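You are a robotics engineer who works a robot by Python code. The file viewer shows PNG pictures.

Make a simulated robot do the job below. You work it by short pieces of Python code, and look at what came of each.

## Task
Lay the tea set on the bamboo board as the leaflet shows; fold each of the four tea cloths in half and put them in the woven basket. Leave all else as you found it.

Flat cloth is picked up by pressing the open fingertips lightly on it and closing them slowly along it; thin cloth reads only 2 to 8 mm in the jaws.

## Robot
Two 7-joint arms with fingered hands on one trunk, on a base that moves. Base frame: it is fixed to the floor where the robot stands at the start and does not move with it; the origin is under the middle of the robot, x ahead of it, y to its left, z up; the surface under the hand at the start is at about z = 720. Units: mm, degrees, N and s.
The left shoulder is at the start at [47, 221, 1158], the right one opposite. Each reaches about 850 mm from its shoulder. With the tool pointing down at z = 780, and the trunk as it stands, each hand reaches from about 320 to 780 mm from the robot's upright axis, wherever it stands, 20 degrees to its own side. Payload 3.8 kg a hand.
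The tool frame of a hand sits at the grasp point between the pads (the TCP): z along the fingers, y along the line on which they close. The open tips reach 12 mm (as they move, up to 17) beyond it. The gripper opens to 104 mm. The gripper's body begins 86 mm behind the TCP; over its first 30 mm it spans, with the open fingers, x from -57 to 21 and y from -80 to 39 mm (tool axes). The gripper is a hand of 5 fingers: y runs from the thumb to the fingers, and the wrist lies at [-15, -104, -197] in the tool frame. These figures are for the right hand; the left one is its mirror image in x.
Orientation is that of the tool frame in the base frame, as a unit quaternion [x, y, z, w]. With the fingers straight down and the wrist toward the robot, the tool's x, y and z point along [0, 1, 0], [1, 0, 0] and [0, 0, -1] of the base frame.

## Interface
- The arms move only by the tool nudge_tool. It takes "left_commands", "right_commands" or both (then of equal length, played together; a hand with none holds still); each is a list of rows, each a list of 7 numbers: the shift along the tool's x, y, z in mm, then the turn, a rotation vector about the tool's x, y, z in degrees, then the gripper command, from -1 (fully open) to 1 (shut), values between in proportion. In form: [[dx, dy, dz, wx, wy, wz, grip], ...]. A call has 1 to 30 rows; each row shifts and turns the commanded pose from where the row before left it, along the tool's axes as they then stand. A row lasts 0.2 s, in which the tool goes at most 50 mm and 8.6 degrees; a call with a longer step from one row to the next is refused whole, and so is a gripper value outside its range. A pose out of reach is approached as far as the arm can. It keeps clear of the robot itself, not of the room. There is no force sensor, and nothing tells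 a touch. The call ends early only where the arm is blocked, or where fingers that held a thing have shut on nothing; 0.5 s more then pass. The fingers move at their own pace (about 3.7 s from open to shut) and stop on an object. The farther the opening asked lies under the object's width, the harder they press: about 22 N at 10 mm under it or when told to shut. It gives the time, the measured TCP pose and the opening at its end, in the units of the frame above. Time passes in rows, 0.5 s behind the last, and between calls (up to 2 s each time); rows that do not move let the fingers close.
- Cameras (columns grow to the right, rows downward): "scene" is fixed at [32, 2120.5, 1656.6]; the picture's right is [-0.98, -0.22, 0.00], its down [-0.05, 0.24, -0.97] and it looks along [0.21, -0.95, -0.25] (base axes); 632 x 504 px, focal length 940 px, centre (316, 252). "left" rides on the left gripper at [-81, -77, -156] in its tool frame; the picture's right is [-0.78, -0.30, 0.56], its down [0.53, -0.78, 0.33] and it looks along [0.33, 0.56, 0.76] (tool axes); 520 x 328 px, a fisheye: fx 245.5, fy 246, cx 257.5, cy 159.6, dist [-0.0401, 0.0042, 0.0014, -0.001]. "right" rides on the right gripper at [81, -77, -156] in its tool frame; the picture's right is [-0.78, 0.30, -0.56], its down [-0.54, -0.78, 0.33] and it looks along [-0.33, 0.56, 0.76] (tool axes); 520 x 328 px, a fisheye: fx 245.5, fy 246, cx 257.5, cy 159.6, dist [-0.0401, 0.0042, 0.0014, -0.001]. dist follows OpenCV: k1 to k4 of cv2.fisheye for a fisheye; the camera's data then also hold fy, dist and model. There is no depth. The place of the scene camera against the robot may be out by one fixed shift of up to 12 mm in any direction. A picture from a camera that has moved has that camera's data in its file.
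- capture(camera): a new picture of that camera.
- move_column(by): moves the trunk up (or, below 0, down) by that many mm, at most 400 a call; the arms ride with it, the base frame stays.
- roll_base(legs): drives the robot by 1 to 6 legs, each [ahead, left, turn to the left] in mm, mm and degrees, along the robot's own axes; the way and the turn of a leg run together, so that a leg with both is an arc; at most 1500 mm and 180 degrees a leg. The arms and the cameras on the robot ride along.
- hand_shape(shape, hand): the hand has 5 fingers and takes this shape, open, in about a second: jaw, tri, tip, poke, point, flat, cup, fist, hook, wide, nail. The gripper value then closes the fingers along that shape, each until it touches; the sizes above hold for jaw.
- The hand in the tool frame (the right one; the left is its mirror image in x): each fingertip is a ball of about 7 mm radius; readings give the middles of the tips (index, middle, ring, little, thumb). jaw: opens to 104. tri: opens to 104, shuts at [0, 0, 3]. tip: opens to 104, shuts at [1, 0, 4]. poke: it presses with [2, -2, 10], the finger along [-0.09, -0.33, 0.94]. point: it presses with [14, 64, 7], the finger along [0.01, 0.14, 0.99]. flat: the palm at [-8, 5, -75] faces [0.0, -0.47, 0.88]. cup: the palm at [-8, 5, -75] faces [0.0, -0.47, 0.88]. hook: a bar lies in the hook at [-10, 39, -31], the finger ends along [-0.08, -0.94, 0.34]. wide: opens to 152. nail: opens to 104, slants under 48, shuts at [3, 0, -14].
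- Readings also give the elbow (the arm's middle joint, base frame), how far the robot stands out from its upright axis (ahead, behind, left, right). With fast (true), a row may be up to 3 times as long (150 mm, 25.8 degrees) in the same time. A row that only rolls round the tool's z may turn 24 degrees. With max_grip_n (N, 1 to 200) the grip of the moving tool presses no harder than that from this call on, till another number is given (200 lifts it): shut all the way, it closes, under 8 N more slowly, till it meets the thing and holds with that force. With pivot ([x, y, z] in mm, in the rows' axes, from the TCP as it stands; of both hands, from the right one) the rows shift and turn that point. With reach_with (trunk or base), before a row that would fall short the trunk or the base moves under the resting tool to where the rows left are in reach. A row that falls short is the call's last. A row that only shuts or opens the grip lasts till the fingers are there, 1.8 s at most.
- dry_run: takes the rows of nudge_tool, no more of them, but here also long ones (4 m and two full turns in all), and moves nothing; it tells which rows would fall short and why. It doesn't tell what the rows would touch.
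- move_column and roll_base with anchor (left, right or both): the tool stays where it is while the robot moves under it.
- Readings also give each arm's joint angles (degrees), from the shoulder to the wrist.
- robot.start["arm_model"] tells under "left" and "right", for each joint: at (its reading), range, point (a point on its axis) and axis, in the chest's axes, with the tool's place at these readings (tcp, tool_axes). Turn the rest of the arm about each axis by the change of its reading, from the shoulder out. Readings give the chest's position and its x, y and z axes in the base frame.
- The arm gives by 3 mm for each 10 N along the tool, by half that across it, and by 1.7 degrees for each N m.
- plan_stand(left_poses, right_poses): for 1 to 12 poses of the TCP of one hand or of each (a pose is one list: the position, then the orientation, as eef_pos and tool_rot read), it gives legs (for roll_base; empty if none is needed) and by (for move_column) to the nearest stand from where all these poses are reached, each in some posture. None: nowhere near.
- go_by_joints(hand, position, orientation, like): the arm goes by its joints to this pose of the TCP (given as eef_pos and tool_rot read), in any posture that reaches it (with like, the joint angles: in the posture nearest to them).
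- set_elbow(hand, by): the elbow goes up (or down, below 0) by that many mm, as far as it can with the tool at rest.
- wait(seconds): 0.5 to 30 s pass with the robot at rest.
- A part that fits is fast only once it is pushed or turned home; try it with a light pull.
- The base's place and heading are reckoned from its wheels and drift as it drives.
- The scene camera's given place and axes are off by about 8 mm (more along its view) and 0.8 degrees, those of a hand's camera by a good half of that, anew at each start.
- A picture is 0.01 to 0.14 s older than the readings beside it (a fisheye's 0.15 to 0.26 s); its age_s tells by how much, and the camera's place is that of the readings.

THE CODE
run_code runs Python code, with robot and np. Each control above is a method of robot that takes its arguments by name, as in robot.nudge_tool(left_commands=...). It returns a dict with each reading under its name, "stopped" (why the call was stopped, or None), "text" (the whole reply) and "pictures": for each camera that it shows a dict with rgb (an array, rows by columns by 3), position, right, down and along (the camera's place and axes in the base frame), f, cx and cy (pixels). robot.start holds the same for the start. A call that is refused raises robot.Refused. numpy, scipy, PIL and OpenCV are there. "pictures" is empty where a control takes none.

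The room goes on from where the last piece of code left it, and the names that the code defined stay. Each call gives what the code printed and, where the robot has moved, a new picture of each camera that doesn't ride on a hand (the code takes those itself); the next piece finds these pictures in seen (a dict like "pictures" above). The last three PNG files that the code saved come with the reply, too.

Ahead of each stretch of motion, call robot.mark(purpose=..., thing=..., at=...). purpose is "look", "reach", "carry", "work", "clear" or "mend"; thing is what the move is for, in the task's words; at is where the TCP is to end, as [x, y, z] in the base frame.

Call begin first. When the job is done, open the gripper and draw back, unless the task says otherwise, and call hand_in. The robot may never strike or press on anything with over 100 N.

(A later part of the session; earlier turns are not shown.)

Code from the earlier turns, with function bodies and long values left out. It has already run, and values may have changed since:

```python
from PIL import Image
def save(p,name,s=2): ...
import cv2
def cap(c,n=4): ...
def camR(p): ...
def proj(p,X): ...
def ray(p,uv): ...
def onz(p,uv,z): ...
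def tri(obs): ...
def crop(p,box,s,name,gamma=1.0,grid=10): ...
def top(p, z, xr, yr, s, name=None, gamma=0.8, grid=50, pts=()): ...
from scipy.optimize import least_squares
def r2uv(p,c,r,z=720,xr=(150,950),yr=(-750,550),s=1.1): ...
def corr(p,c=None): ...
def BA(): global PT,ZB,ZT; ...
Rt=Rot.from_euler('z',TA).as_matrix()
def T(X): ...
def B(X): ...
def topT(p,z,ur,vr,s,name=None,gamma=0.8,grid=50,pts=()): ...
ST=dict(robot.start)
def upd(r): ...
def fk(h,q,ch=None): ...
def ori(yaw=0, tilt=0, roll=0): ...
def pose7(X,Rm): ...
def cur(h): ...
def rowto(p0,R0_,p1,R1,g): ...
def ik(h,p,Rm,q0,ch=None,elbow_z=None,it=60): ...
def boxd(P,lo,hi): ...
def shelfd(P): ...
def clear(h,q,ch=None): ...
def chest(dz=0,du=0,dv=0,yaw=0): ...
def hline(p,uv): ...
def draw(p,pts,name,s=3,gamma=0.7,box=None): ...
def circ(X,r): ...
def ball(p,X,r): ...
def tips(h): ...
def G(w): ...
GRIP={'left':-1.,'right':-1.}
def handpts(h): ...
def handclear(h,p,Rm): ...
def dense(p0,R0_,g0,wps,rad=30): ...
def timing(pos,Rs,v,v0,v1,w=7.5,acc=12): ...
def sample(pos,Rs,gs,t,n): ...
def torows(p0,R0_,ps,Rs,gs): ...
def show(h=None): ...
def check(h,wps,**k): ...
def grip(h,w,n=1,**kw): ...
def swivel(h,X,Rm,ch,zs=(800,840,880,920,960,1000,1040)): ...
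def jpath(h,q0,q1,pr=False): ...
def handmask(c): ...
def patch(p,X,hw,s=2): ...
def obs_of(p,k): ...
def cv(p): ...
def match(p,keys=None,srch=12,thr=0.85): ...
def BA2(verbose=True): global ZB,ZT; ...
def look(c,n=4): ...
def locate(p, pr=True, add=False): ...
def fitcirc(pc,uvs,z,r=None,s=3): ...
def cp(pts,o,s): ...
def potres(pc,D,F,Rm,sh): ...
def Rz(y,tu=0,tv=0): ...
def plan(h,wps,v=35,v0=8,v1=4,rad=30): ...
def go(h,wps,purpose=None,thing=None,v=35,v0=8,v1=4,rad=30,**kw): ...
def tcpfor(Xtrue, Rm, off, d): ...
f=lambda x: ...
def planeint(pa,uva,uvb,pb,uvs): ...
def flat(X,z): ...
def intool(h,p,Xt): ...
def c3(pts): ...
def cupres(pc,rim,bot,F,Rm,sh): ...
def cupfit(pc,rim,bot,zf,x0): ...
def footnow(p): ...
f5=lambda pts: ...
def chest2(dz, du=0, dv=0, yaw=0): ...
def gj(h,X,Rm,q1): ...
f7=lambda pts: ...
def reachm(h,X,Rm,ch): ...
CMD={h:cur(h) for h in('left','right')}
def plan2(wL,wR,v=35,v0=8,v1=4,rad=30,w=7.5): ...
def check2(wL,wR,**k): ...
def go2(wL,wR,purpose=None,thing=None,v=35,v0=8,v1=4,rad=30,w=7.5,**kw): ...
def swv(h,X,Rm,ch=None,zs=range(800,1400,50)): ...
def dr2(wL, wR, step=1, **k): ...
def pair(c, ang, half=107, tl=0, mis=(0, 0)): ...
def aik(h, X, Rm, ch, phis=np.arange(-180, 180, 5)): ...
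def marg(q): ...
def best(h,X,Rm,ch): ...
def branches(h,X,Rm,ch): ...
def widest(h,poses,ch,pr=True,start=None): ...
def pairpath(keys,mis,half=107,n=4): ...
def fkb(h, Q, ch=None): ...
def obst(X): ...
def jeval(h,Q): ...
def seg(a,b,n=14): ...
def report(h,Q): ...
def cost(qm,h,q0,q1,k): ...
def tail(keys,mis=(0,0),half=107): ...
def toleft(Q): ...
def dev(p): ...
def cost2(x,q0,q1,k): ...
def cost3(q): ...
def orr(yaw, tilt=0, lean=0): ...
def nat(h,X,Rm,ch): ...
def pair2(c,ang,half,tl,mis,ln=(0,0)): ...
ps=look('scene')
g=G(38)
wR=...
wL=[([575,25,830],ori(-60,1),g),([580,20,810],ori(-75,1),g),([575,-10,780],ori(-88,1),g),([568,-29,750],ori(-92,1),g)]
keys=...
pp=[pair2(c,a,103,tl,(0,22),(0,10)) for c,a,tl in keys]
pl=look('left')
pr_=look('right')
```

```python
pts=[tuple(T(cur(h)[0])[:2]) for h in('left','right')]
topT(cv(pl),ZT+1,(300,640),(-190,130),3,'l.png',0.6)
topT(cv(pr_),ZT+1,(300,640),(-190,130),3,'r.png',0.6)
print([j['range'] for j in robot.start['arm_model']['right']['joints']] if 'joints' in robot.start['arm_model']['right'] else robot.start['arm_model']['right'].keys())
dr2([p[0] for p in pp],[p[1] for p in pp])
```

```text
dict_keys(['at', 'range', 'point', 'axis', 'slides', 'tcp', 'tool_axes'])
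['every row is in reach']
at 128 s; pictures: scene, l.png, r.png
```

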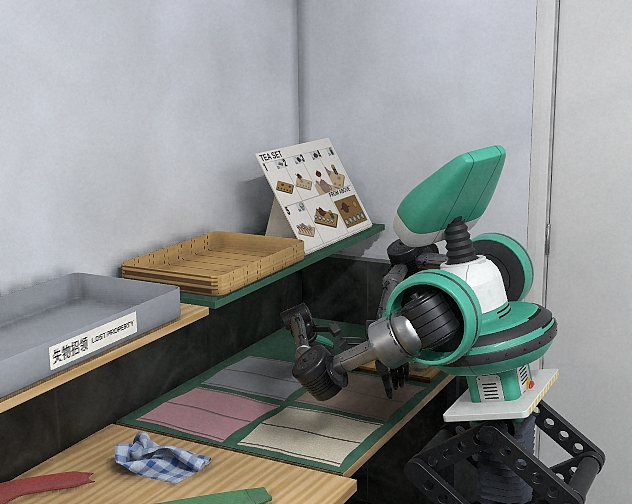

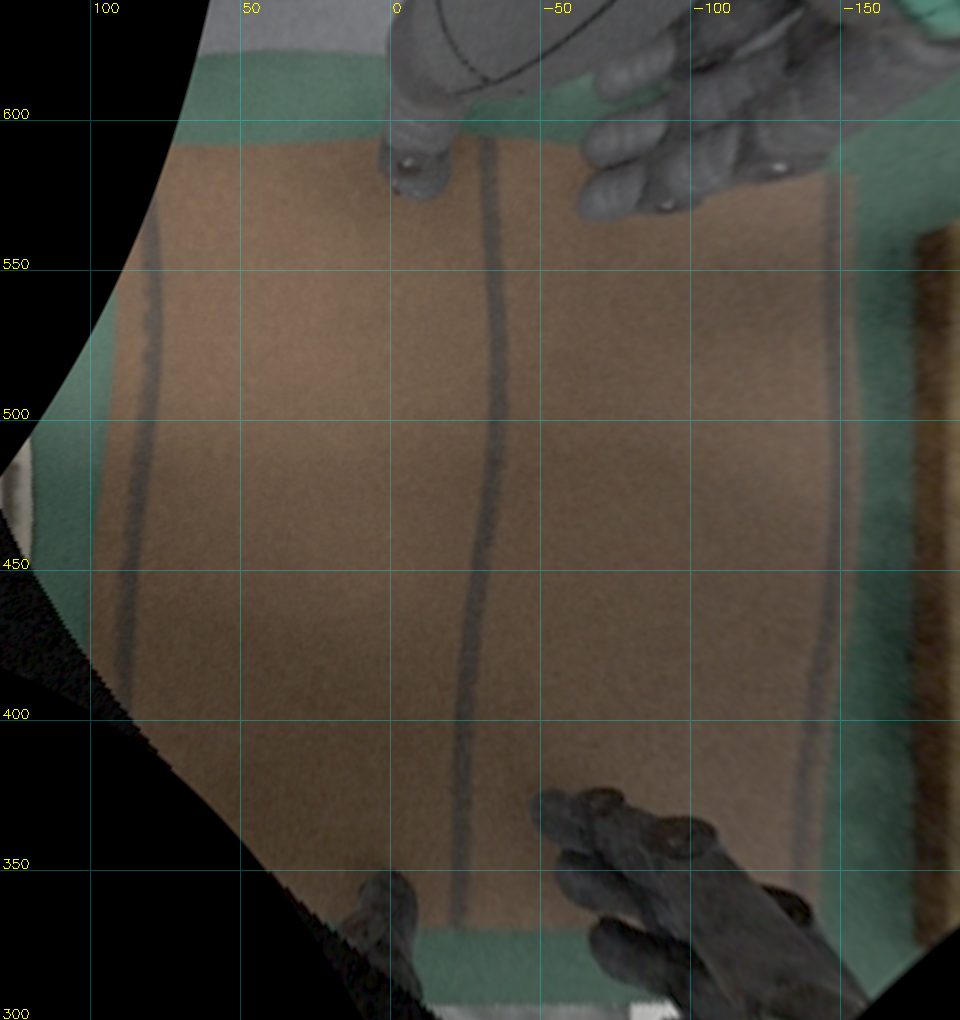

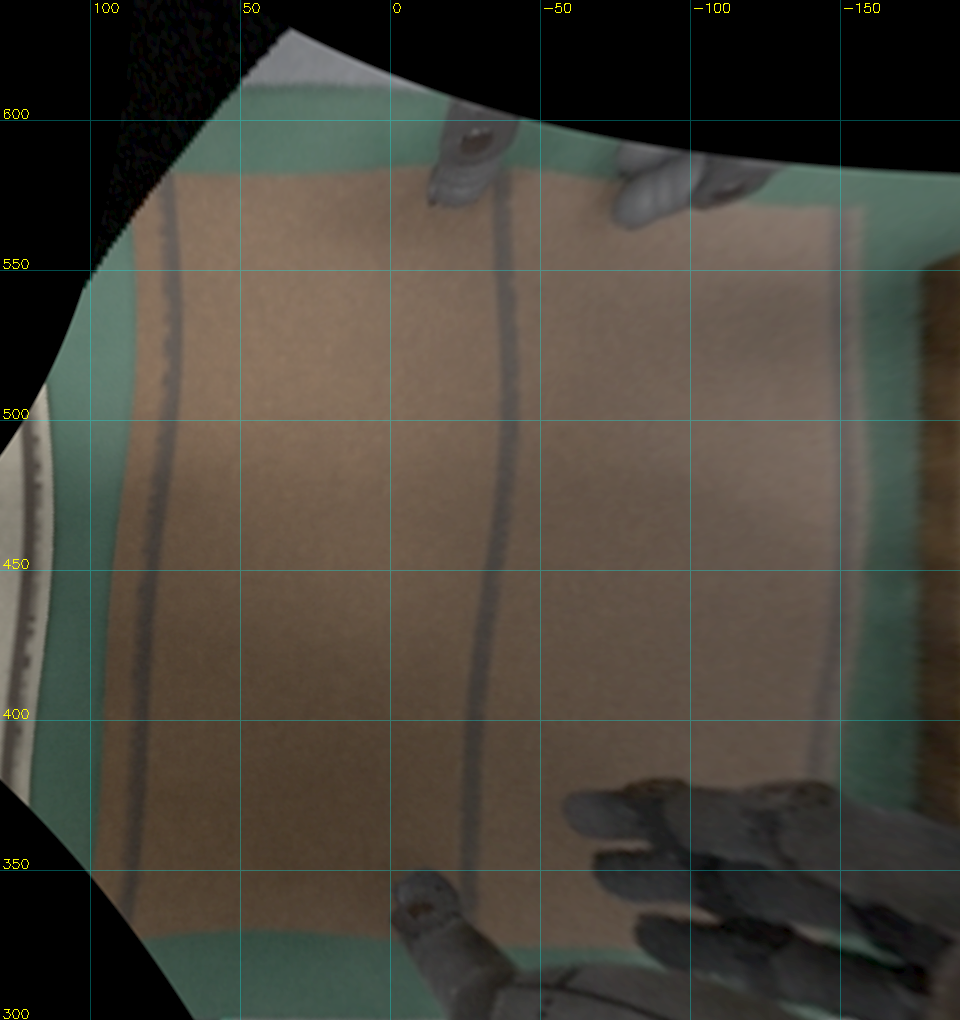

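```python
from scipy.ndimage import map_coordinates, gaussian_filter1d, gaussian_filter
def samp(q,X):
    uv=proj(q,np.asarray(X,float)@Rt.T); return np.stack([map_coordinates(q['rgb'][...,k].astype(float),[uv[...,1],uv[...,0]],order=1) for k in range(3)],-1)
print(B([1,0,0]),np.array([1,0,0])@Rt.T)
def feat(a): 
    return np.log(a[...,0]+8)-np.log(a[...,1]+8)
us=np.arange(315,600,2.); vs=np.arange(-165,110,2.); U,V=np.meshgrid(us,vs,indexing='ij'); X=np.stack([U,V,np.full_like(U,ZT+1)],-1)
def F(q):
    a=samp(q,X); l=np.log(a.sum(-1)+10); f=feat(a)
    return np.stack([gaussian_filter(l,1)-gaussian_filter(l,5),1.5*(gaussian_filter(f,1)-gaussian_filter(f,5))],-1)
FL=F(cv(pl)); mask=((U>390)&(U<555))|((U>=555)&(V>15)&(V<60))|((U<390)&(V>-42)&(V<-15)&(U>360))
mask&=(V<95)|(U>450)&(U<540)
mask2=mask|((U>560)&(V<-135)&(U<582))
def f(d):
    pr_['d']=d; return np.concatenate([d[:3]/5,d[3:]/0.5,((F(cv(pr_))-FL)[mask]).ravel()/0.15])
s=least_squares(f,np.append(B([3,4,4]),[0,0,0]),loss='soft_l1',diff_step=None,x_scale=[1,1,1,.1,.1,.1],jac='3-point')
pr_['d']=s.x; print(T(s.x[:3]),T(s.x[3:]))
topT(cv(pr_),ZT+1,(300,640),(-190,130),3,'r.png',0.6)
```

```text
[ 1.  -0.3  0. ] [ 1.  -0.3  0. ]
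[5.3 6.8 5. ] [ 0.7  0.1 -0.2]
at 128 s; pictures: r.png
```

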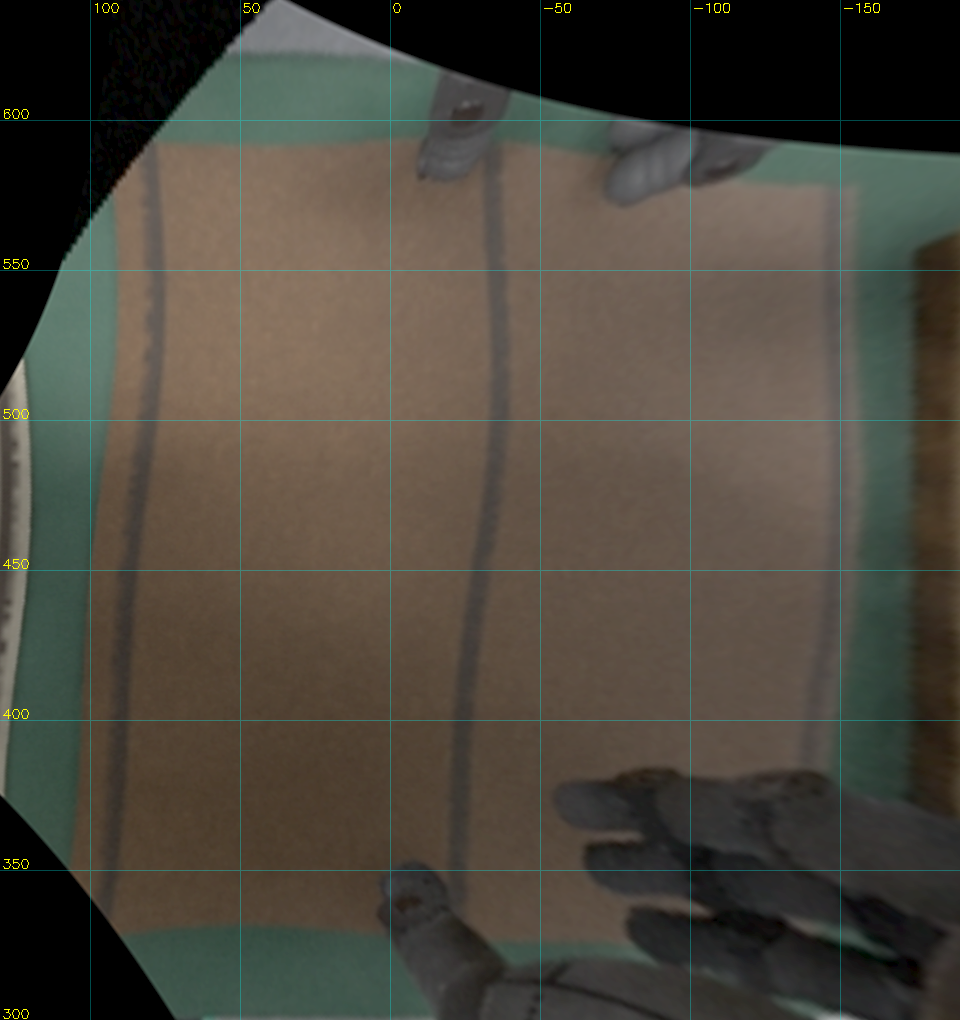

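```python
q=cv(pl); tp=tips('right')
def mk(q,box,s,name,sets,gamma=0.55):
    crop(q,box,s,name,gamma,10); a=np.array(Image.open(name)).copy()
    for P_,col,rad in sets:
        for X_ in P_:
            uv=proj(q,X_); d=np.linalg.norm(X_-np.array(q['position'])); c=((uv-np.array(box[:2])+.5)*s).astype(int)
            cv2.circle(a,tuple(int(x) for x in c),max(2,int(rad/d*245*s)),col,1)
    Image.fromarray(a).save(name)
mk(q,(400,20,520,120),8,'l.png',[(tp,(255,0,0),7),(tp+pr_['d'][:3],(0,255,0),7)])
q=cv(pr_); 
mk(q,(90,0,210,50),8,'r.png',[(tips('left')+pl['d'][:3],(0,255,0),7)])
mk(corr(pr_),(220,140,330,270),8,'r2.png',[(tp,(0,255,0),7)])
```

```text
at 128 s; pictures: l.png, r.png, r2.png
```

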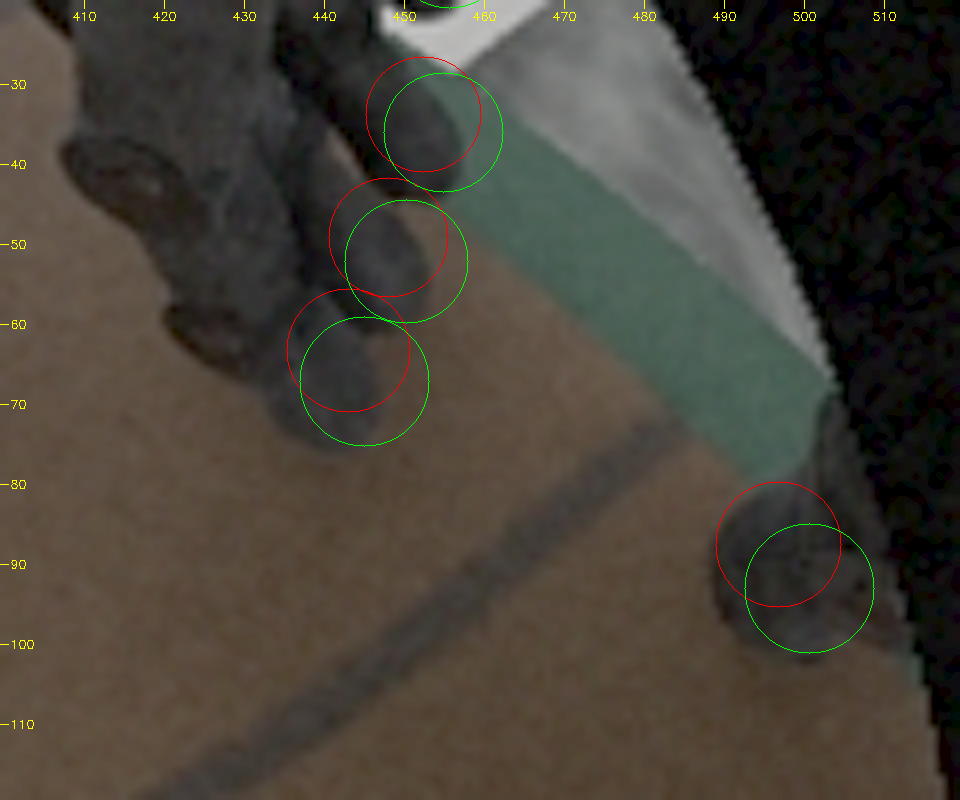

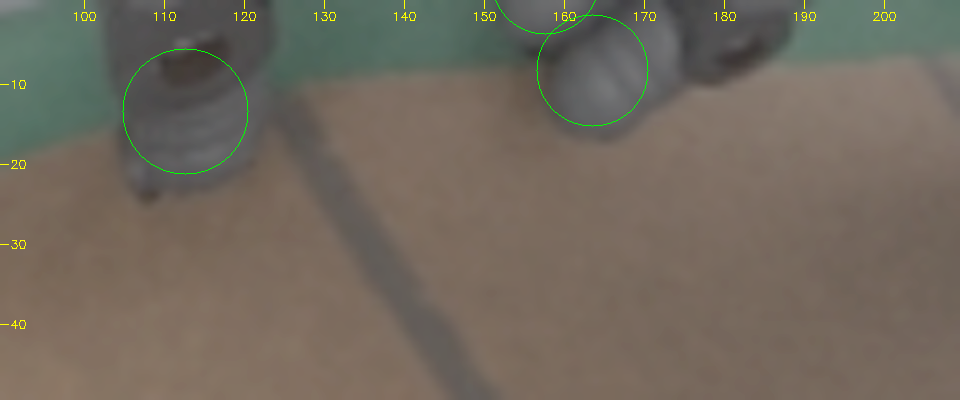

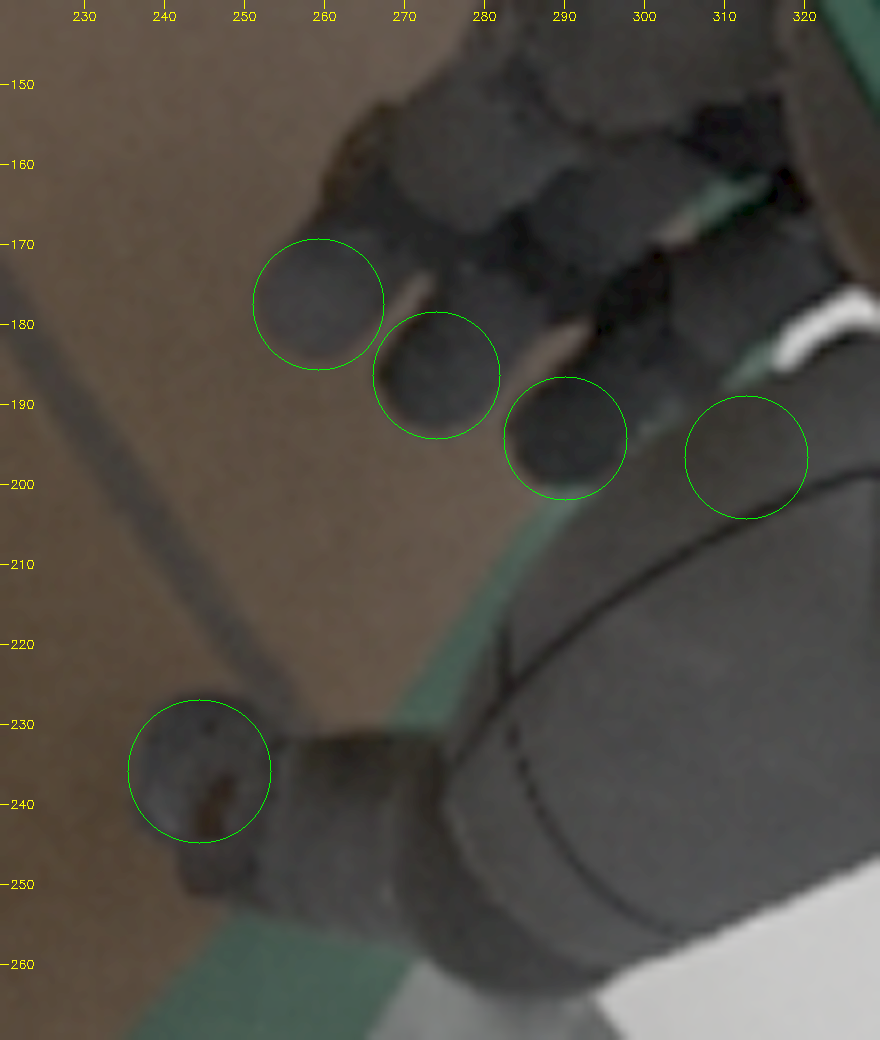

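```python
go2([([568,-32,738],None),([568,-32,728.5],None)],[([363,-27,736],None),([363,-27,726.5],None)],'reach','brown tea cloth',v=10,v0=6,v1=2,rad=4)
print(ST['left_fingertips'],ST['right_fingertips'])
```

```text
left T [567.6 -31.2 733.6] w 38.2 elb [380. 332. 911.] q [ 68.   5. -64.  71.  73. -66. -41.] chestz 1078.0
right T [363.4 -24.4 732. ] w 38.9 elb [ 401. -222. 1039.] q [ 100.   28. -115.  130.   75. -110.  172.] chestz 1078.0
   off cmd [array([-0.4,  0.8,  5.1]), array([0.4, 2.6, 5.5])]
[[-5.5, 25.2, 4.3], [10.4, 25.8, 3.6], [26.8, 26.8, -0.2], [42.6, 28.9, -11.4], [-0.5, -27.2, 2.6]] [[5.8, 26.9, 3.0], [-10.9, 26.1, 3.9], [-27.5, 26.5, 1.0], [-42.7, 28.8, -12.4], [0.4, -25.9, 2.4]]
at 130 s; pictures: scene
```

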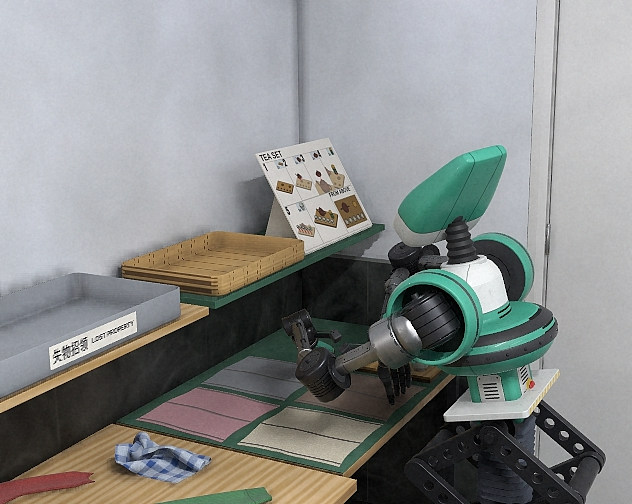

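```python
def rows2(dL,dR,gs,**kw):
    # small table-frame shifts per row with grip values
    out={}
    for h,ds in(('left',dL),('right',dR)):
        if ds is None: continue
        p,Rm=CMD[h]; rr=[]
        for i,g_ in enumerate(gs):
            d=B(ds[i]) if i<len(ds) else np.zeros(3); p=p+d
            rr.append([float(x) for x in Rm.T@d]+[0,0,0,float(g_)])
        CMD[h]=(p,Rm); GRIP[h]=gs[-1]; out[h+'_commands']=rr
    r=upd(robot.nudge_tool(**out,**kw)); print(r['stopped']); show(); print('   off cmd',[T(cur(h)[0]-CMD[h][0]) for h in('left','right')])
    print(ST['left_fingertips'],ST['right_fingertips']); return r
robot.mark(purpose='reach',thing='brown tea cloth',at=[float(x) for x in CMD['right'][0]+[0,0,3]])
gs=[G(38)]+list(np.linspace(G(38),1,10)[1:])+[1,1]
r=rows2([[0,0,2.7]],[[0,0,3]],gs,max_grip_n=20)
pl=look('left'); pr_=look('right')
crop(pl,(130,60,400,290),4,'l.png',0.6,50)
crop(pr_,(130,60,400,290),4,'r.png',0.6,50)
```

```text
stopped in row 12 (left hand): the held thing left the tool; the commanded pose is now the measured one
left T [568.2 -31.2 733.4] w 0.0 elb [380. 333. 910.] q [ 68.   5. -64.  71.  74. -66. -41.] chestz 1077.5
right T [364.2 -25.1 731.8] w 0.0 elb [ 401. -222. 1039.] q [ 100.   28. -115.  129.   75. -110.  172.] chestz 1077.5
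   off cmd [array([0.2, 0.8, 2.2]), array([1.2, 1.9, 2.3])]
[[-4.1, 6.1, 4.3], [10.8, 3.7, 4.2], [28.2, -0.5, 0.1], [42.1, 1.6, -12.0], [2.3, -0.4, 1.7]] [[7.0, 1.9, 4.1], [-13.2, 1.0, 4.2], [-26.7, 0.5, 0.4], [-42.5, 2.4, -12.2], [-1.4, 0.9, 2.8]]
at 138 s; pictures: scene, l.png, r.png
```

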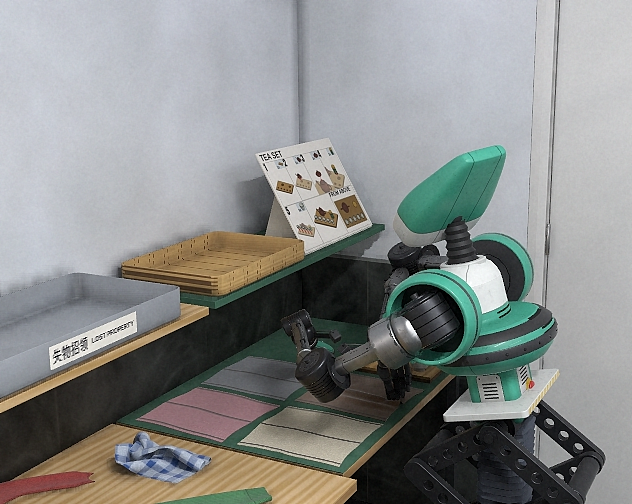

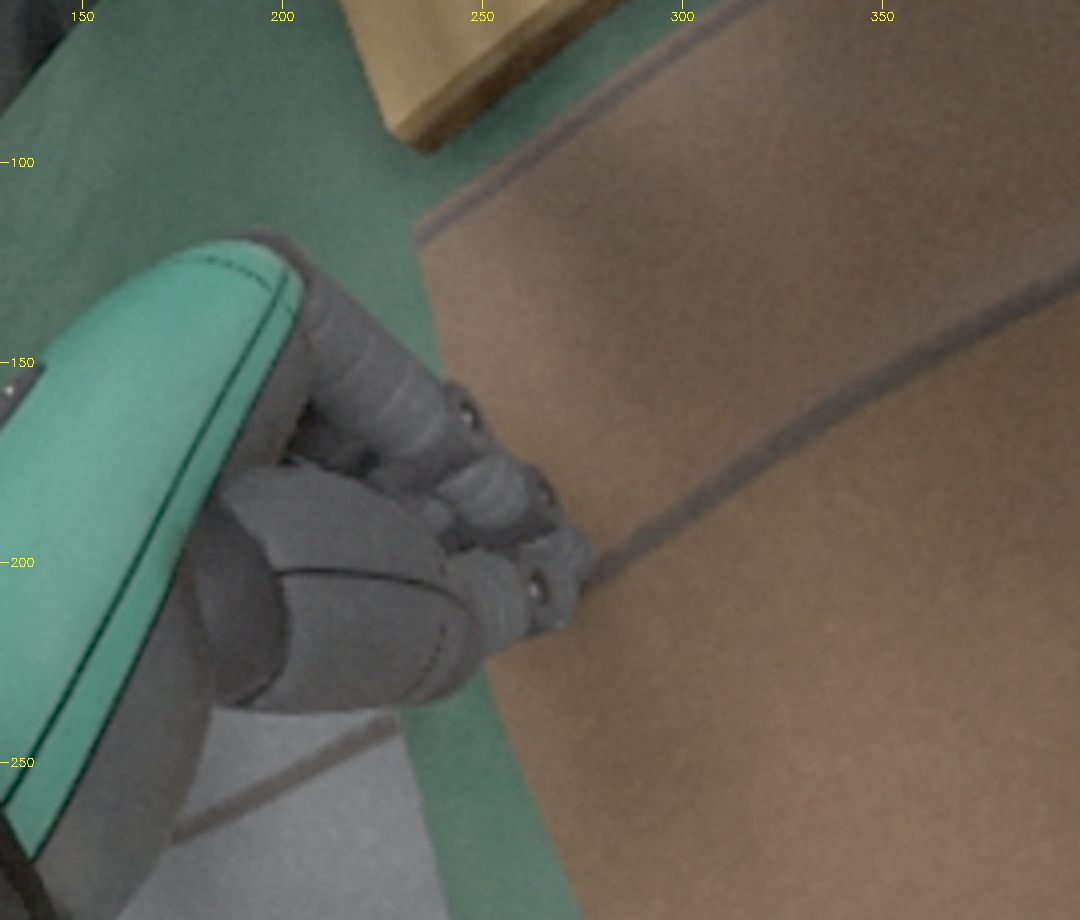

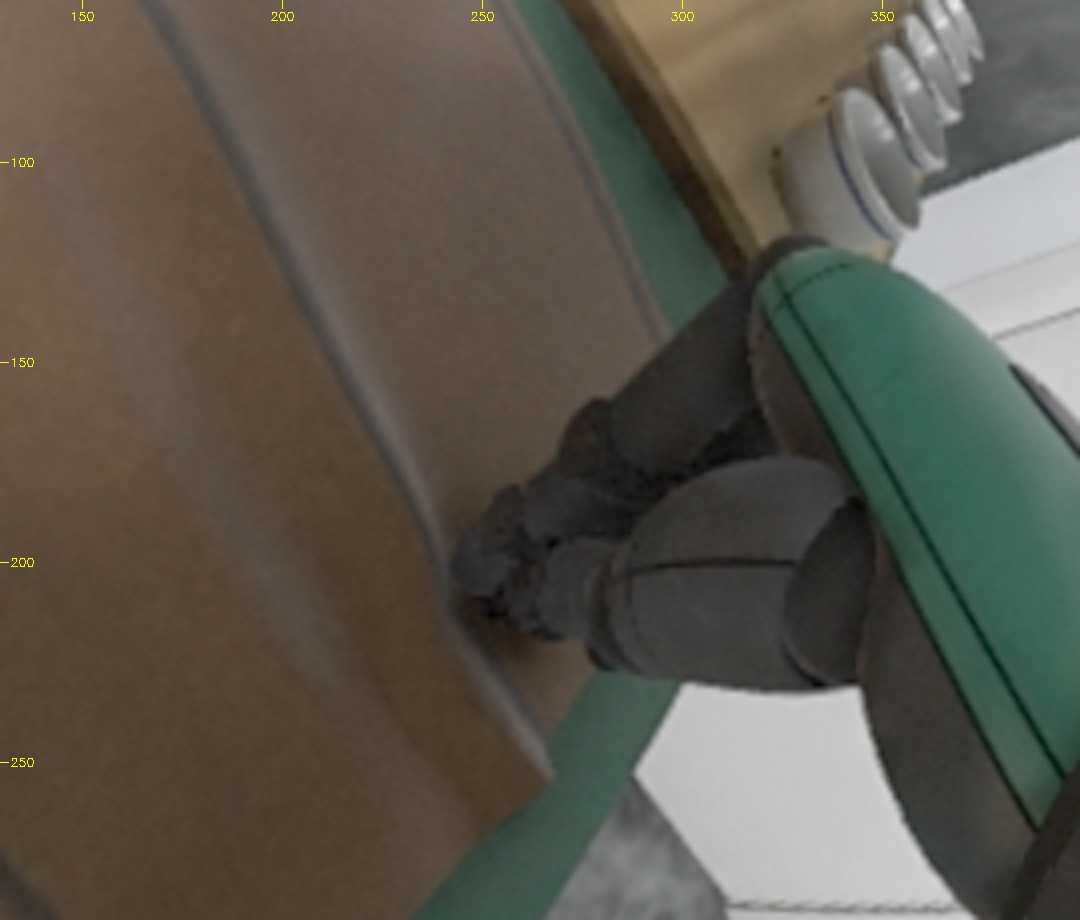

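```python
print(r['text'])
for h in CMD: pass
pl['d']=np.append(B([1.2,0,0.8]),[0,0,0]); pr_['d']=np.append(B([5.3,6.8,5]),B([0.7,0.1,-0.2]))
topT(cv(pl),ZT+1,(300,640),(-190,130),3,'l.png',0.6)
topT(cv(pr_),ZT+1,(300,640),(-190,130),3,'r.png',0.6)
ps=look('scene',6); crop(ps,(290,350,440,440),8,'s.png',0.6,10)
for w in (104,90,80,70,60,50,40,30,20,10,5,0):
    t=robot.dry_run(left_commands=[[0,0,0,0,0,0,G(w)]])['text']; print(w,[x for x in t.split('\n') if 'fingertips' in x])
```

```text
t: 135.1
left_eef_pos: [540.1, -179.1, 733.4]
left_tool_rot: [0.989, -0.148, -0.002, 0.011]
left_grip_width: 0.0
left_shape: jaw
left_fingertips: [[-4.1, 6.1, 4.3], [10.8, 3.7, 4.2], [28.2, -0.5, 0.1], [42.1, 1.6, -12.0], [2.3, -0.4, 1.7]]
left_joint angles: [68.4, 5.2, -63.5, 70.9, 73.5, -66.3, -40.7]
left_elbow: [454.1, 221.9, 910.2]
right_eef_pos: [344.9, -119.7, 731.8]
right_tool_rot: [0.995, 0.042, -0.086, 0.012]
right_grip_width: 0.0
right_shape: jaw
right_fingertips: [[7.0, 1.9, 4.1], [-13.2, 1.0, 4.2], [-26.7, 0.5, 0.4], [-42.5, 2.4, -12.2], [-1.4, 0.9, 2.8]]
right_joint angles: [100.1, 27.7, -115.1, 129.4, 75.2, -110.5, 172.2]
right_elbow: [328.9, -319.0, 1039.1]
left joints allow a turn about the tool's z of: [40.0, -120.0]
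right joints allow a turn about the tool's z of: [0.0, -40.0]
trunk travel left (down, up): [-155.0, 301.0]
robot x, y, heading: [81.0, 98.0, -15.4]
stands out: [580.0, 370.0, 360.0, 400.0]
chest position: [119.6, 84.0, 1077.5]
chest axes: [[0.9372, -0.2577, -0.2349], [0.2651, 0.9642, 0.0], [0.2265, -0.0622, 0.972]]
stopped in row 12 (left hand): the held thing left the tool; the commanded pose is now the measured one
104 ['left fingertips at the last pose, as now bent (base frame): [[535.0, -183.0, 728.0], [550.0, -185.0, 729.0], [567.0, -187.0, 733.0], [580.0, -193.0, 745.0], [542.0, -179.0, 731.0]]']
90 ['left fingertips at the last pose, as now bent (base frame): [[535.0, -183.0, 728.0], [550.0, -185.0, 729.0], [567.0, -187.0, 733.0], [580.0, -193.0, 745.0], [542.0, -179.0, 731.0]]']
80 ['left fingertips at the last pose, as now bent (base frame): [[535.0, -183.0, 728.0], [550.0, -185.0, 729.0], [567.0, -187.0, 733.0], [580.0, -193.0, 745.0], [542.0, -179.0, 731.0]]']
70 ['left fingertips at the last pose, as now bent (base frame): [[535.0, -183.0, 728.0], [550.0, -185.0, 729.0], [567.0, -187.0, 733.0], [580.0, -193.0, 745.0], [542.0, -179.0, 731.0]]']
60 ['left fingertips at the last pose, as now bent (base frame): [[535.0, -183.0, 728.0], [550.0, -185.0, 729.0], [567.0, -187.0, 733.0], [580.0, -193.0, 745.0], [542.0, -179.0, 731.0]]']
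50 ['left fingertips at the last pose, as now bent (base frame): [[535.0, -183.0, 728.0], [550.0, -185.0, 729.0], [567.0, -187.0, 733.0], [580.0, -193.0, 745.0], [542.0, -179.0, 731.0]]']
40 ['left fingertips at the last pose, as now bent (base frame): [[535.0, -183.0, 728.0], [550.0, -185.0, 729.0], [567.0, -187.0, 733.0], [580.0, -193.0, 745.0], [542.0, -179.0, 731.0]]']
30 ['left fingertips at the last pose, as now bent (base frame): [[535.0, -183.0, 728.0], [550.0, -185.0, 729.0], [567.0, -187.0, 733.0], [580.0, -193.0, 745.0], [542.0, -179.0, 731.0]]']
20 ['left fingertips at the last pose, as now bent (base frame): [[535.0, -183.0, 728.0], [550.0, -185.0, 729.0], [567.0, -187.0, 733.0], [580.0, -193.0, 745.0], [542.0, -179.0, 731.0]]']
10 ['left fingertips at the last pose, as now bent (base frame): [[535.0, -183.0, 728.0], [550.0, -185.0, 729.0], [567.0, -187.0, 733.0], [580.0, -193.0, 745.0], [542.0, -179.0, 731.0]]']
5 ['left fingertips at the last pose, as now bent (base frame): [[535.0, -183.0, 728.0], [550.0, -185.0, 729.0], [567.0, -187.0, 733.0], [580.0, -193.0, 745.0], [542.0, -179.0, 731.0]]']
0 ['left fingertips at the last pose, as now bent (base frame): [[535.0, -183.0, 728.0], [550.0, -185.0, 729.0], [567.0, -187.0, 733.0], [580.0, -193.0, 745.0], [542.0, -179.0, 731.0]]']
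at 144 s; pictures: scene, l.png, r.png, s.png
```

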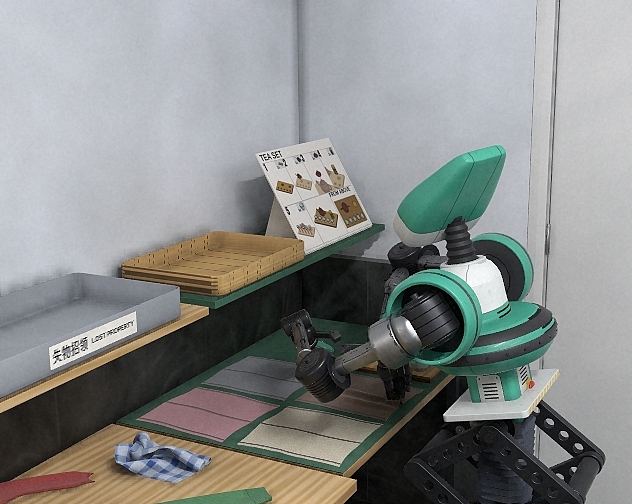

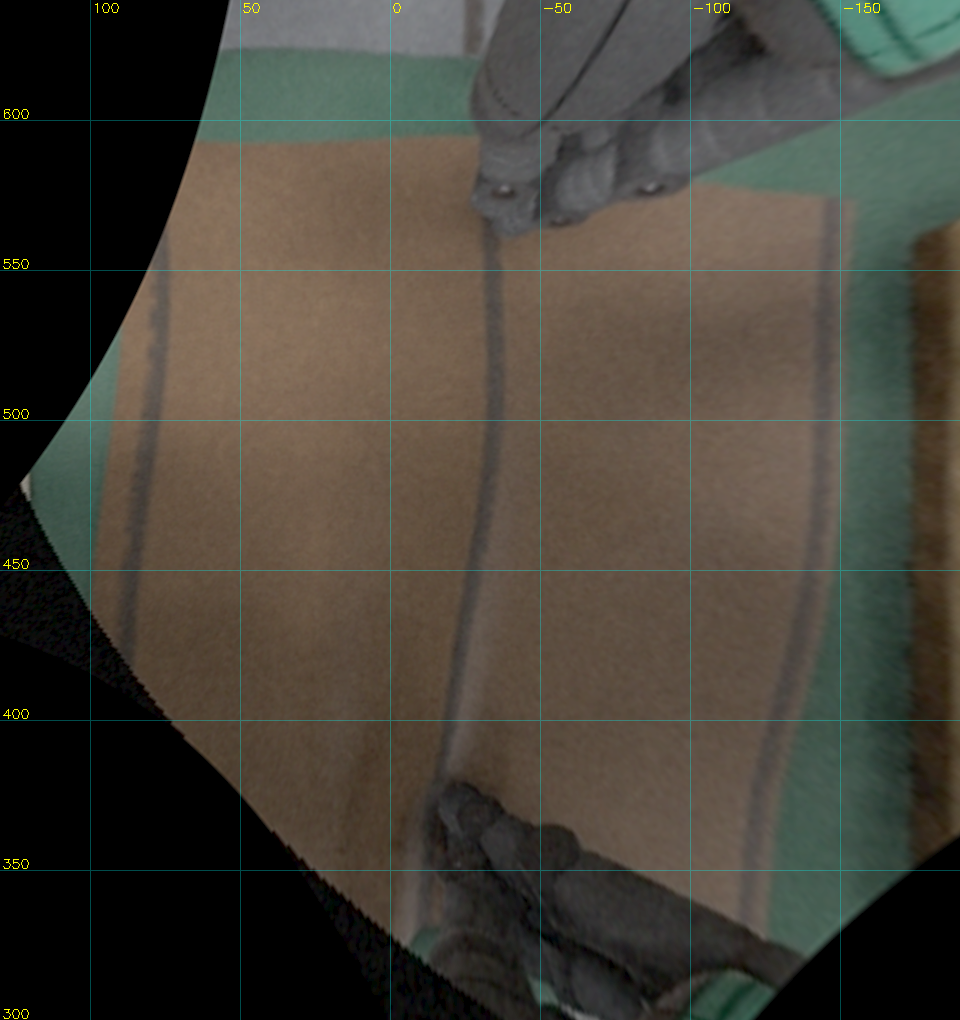

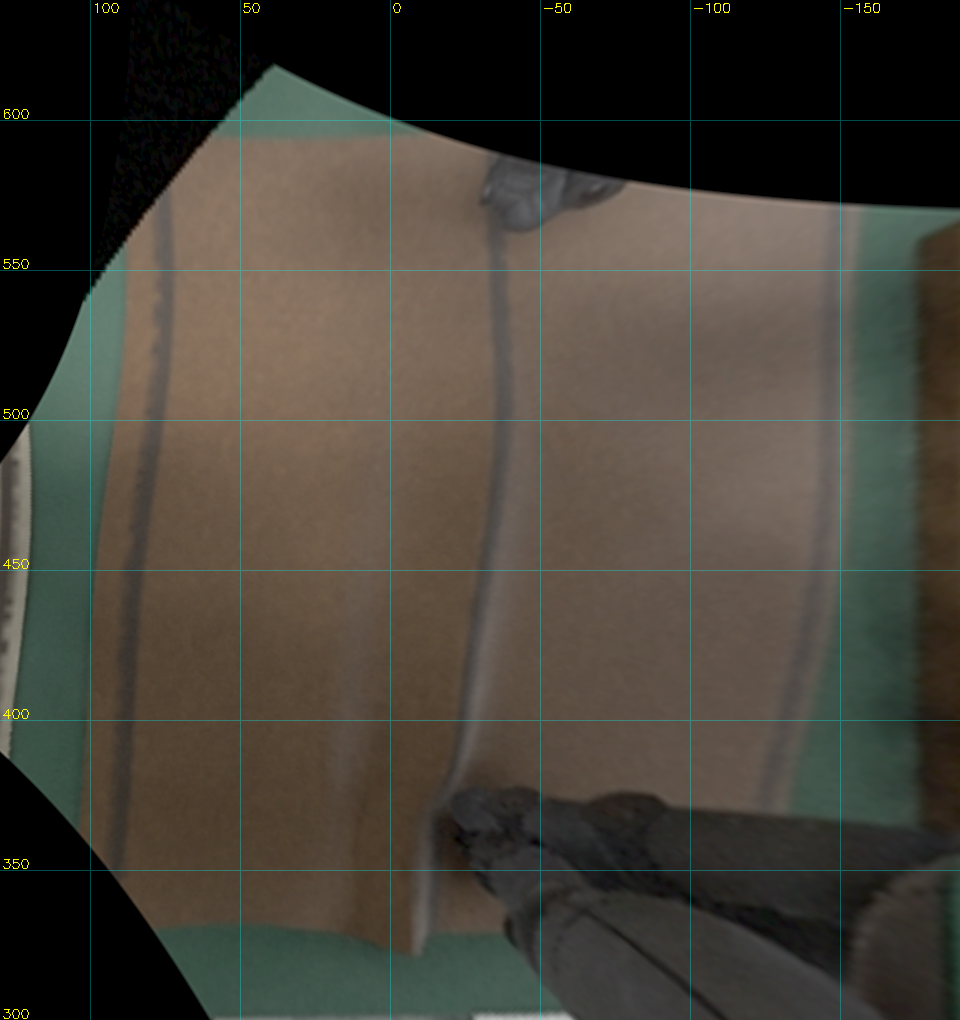

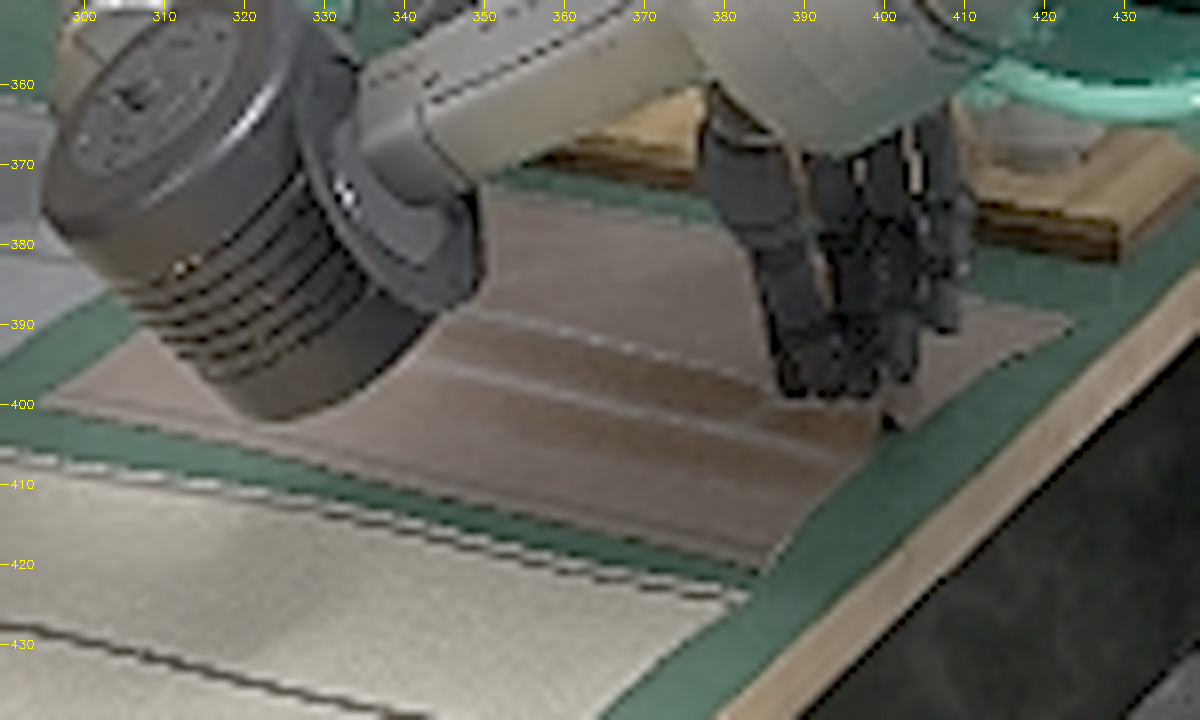

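```python
for h in CMD: CMD[h]=cur(h)
go2([([568,-31,742],None,G(5)),([568,-31.5,746],ori(-92,1),G(72))],[([364,-25,752],None,G(5)),([363,-19.5,756],orr(-70,0,10),G(58))],'mend','brown tea cloth',v=8,v0=6,v1=3,rad=3)
r=upd(robot.nudge_tool(left_commands=[[0,0,0,0,0,0,G(72)]],right_commands=[[0,0,0,0,0,0,G(58)]])); show()
print(ST['left_fingertips'],ST['right_fingertips'])
for h in CMD: print(h,T(tips(h)-cur(h)[0]))
pl=look('left'); pr_=look('right')
pl['d']=np.append(B([1.2,0,0.8]),[0,0,0]); pr_['d']=np.append(B([5.3,6.8,5]),B([0.7,0.1,-0.2]))
topT(cv(pl),ZT+1,(300,640),(-190,130),3,'l.png',0.6,pts=[T(t)[:2] for h in CMD for t in tips(h)])
topT(cv(pr_),ZT+1,(300,640),(-190,130),3,'r.png',0.6,pts=[T(t+pr_['d'][:3])[:2] for t in tips('right')])
```

```text
left T [568.5 -31.3 745.6] w 33.8 elb [383. 334. 914.] q [ 69.   5. -63.  72.  74. -67. -40.] chestz 1077.6
right T [363.3 -19.3 756.5] w 27.4 elb [ 401. -224. 1049.] q [ 102.   28. -112.  131.   79. -112.  172.] chestz 1077.6
   off cmd [array([ 0.5,  0.2, -0.4]), array([0.3, 0.2, 0.5])]
left T [568.  -30.6 745.4] w 72.7 elb [383. 335. 914.] q [ 69.   6. -63.  72.  74. -67. -40.] chestz 1077.6
right T [363.3 -19.5 756.4] w 59.8 elb [ 401. -224. 1049.] q [ 102.   28. -112.  131.   79. -112.  172.] chestz 1077.6
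[[-5.8, 41.9, 4.2], [10.8, 42.8, 3.8], [27.0, 44.3, -0.1], [42.5, 40.8, -12.4], [-0.1, -43.6, 3.9]] [[5.3, 35.7, 3.6], [-11.0, 36.1, 4.4], [-27.6, 36.2, 0.4], [-41.7, 37.4, -11.6], [0.6, -38.4, 2.7]]
left [[ -7.1 -41.8  -3.3]
 [  9.4 -43.2  -2.9]
 [ 25.6 -45.1   1.1]
 [ 41.2 -41.8  13.3]
 [  1.3  43.5  -4.9]]
right [[ 16.6 -32.   -4.3]
 [  1.5 -37.9  -2.3]
 [-13.2 -43.3   4.6]
 [-23.9 -48.4  18.8]
 [-13.1  36.1  -2.9]]
at 147 s; pictures: scene, l.png, r.png
```

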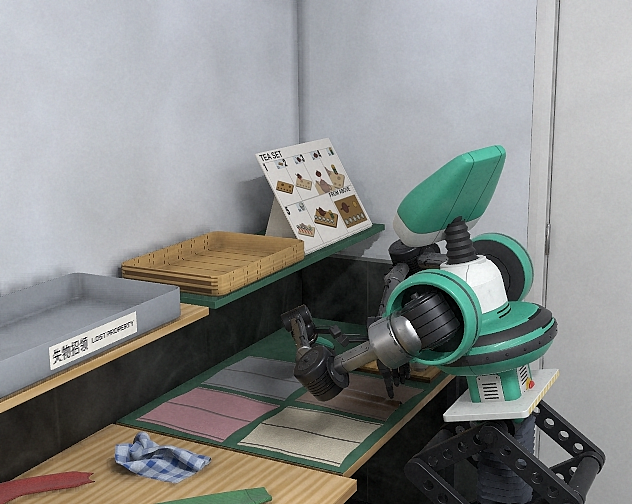

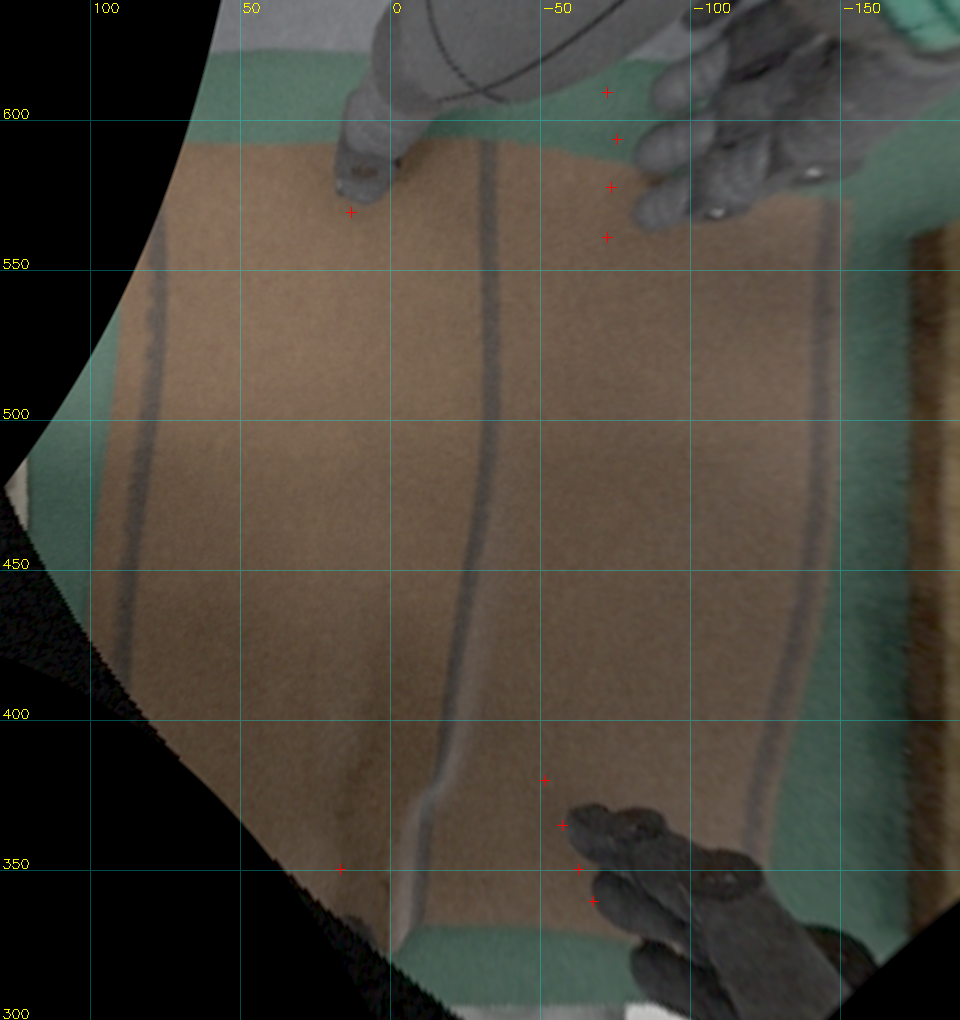

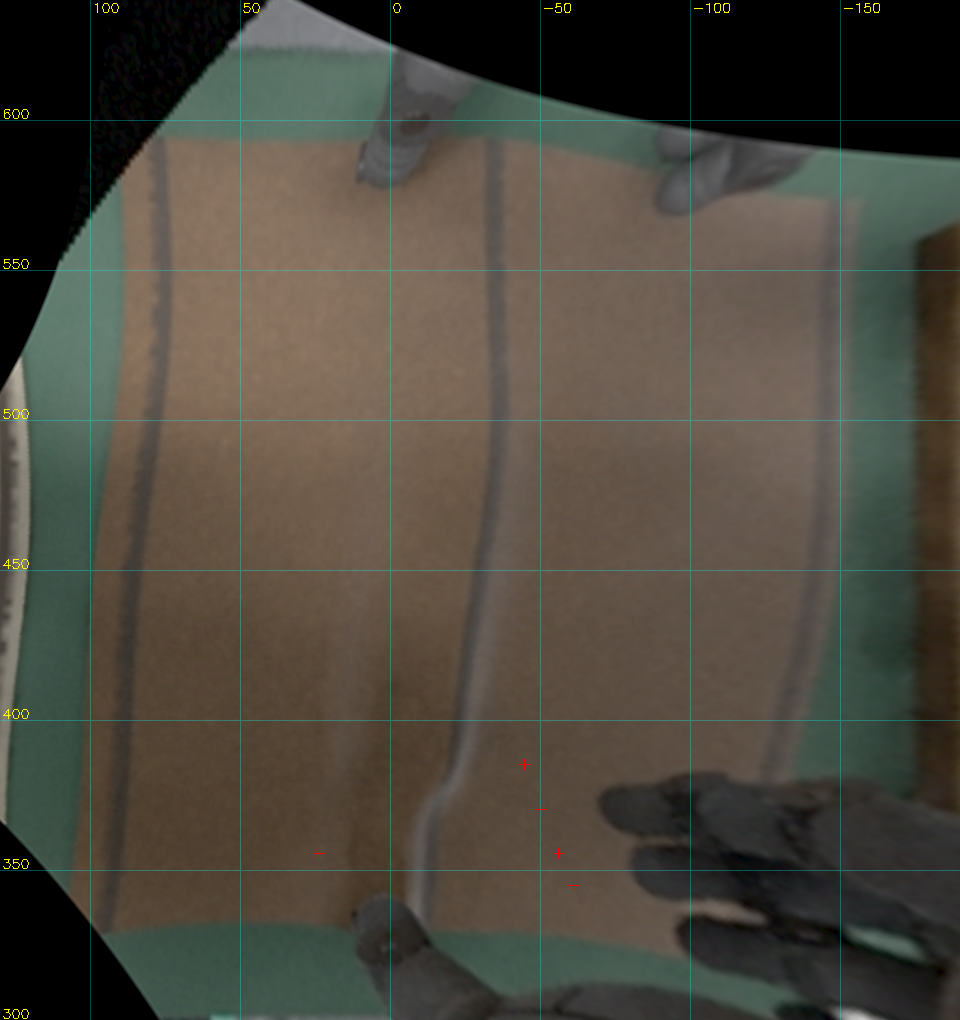

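```python
def enh(p,box,s,name,lo=2,hi=98):
    x0,y0,x1,y1=box; a=p['rgb'][y0:y1,x0:x1].astype(float); l,h_=np.percentile(a,lo),np.percentile(a,hi)
    q=dict(p); q['rgb']=np.clip((p['rgb'].astype(float)-l)/(h_-l)*255,0,255).astype(np.uint8); crop(q,box,s,name,0.9,10)
pr8=look('right',8); pl8=look('left',8); ps=look('scene',8)
enh(pr8,(150,120,290,300),6,'r.png',2,90); enh(pl8,(380,20,520,160),7,'l.png',2,90); enh(ps,(360,370,430,425),16,'s.png')
```

```text
at 147 s; pictures: r.png, l.png, s.png
```

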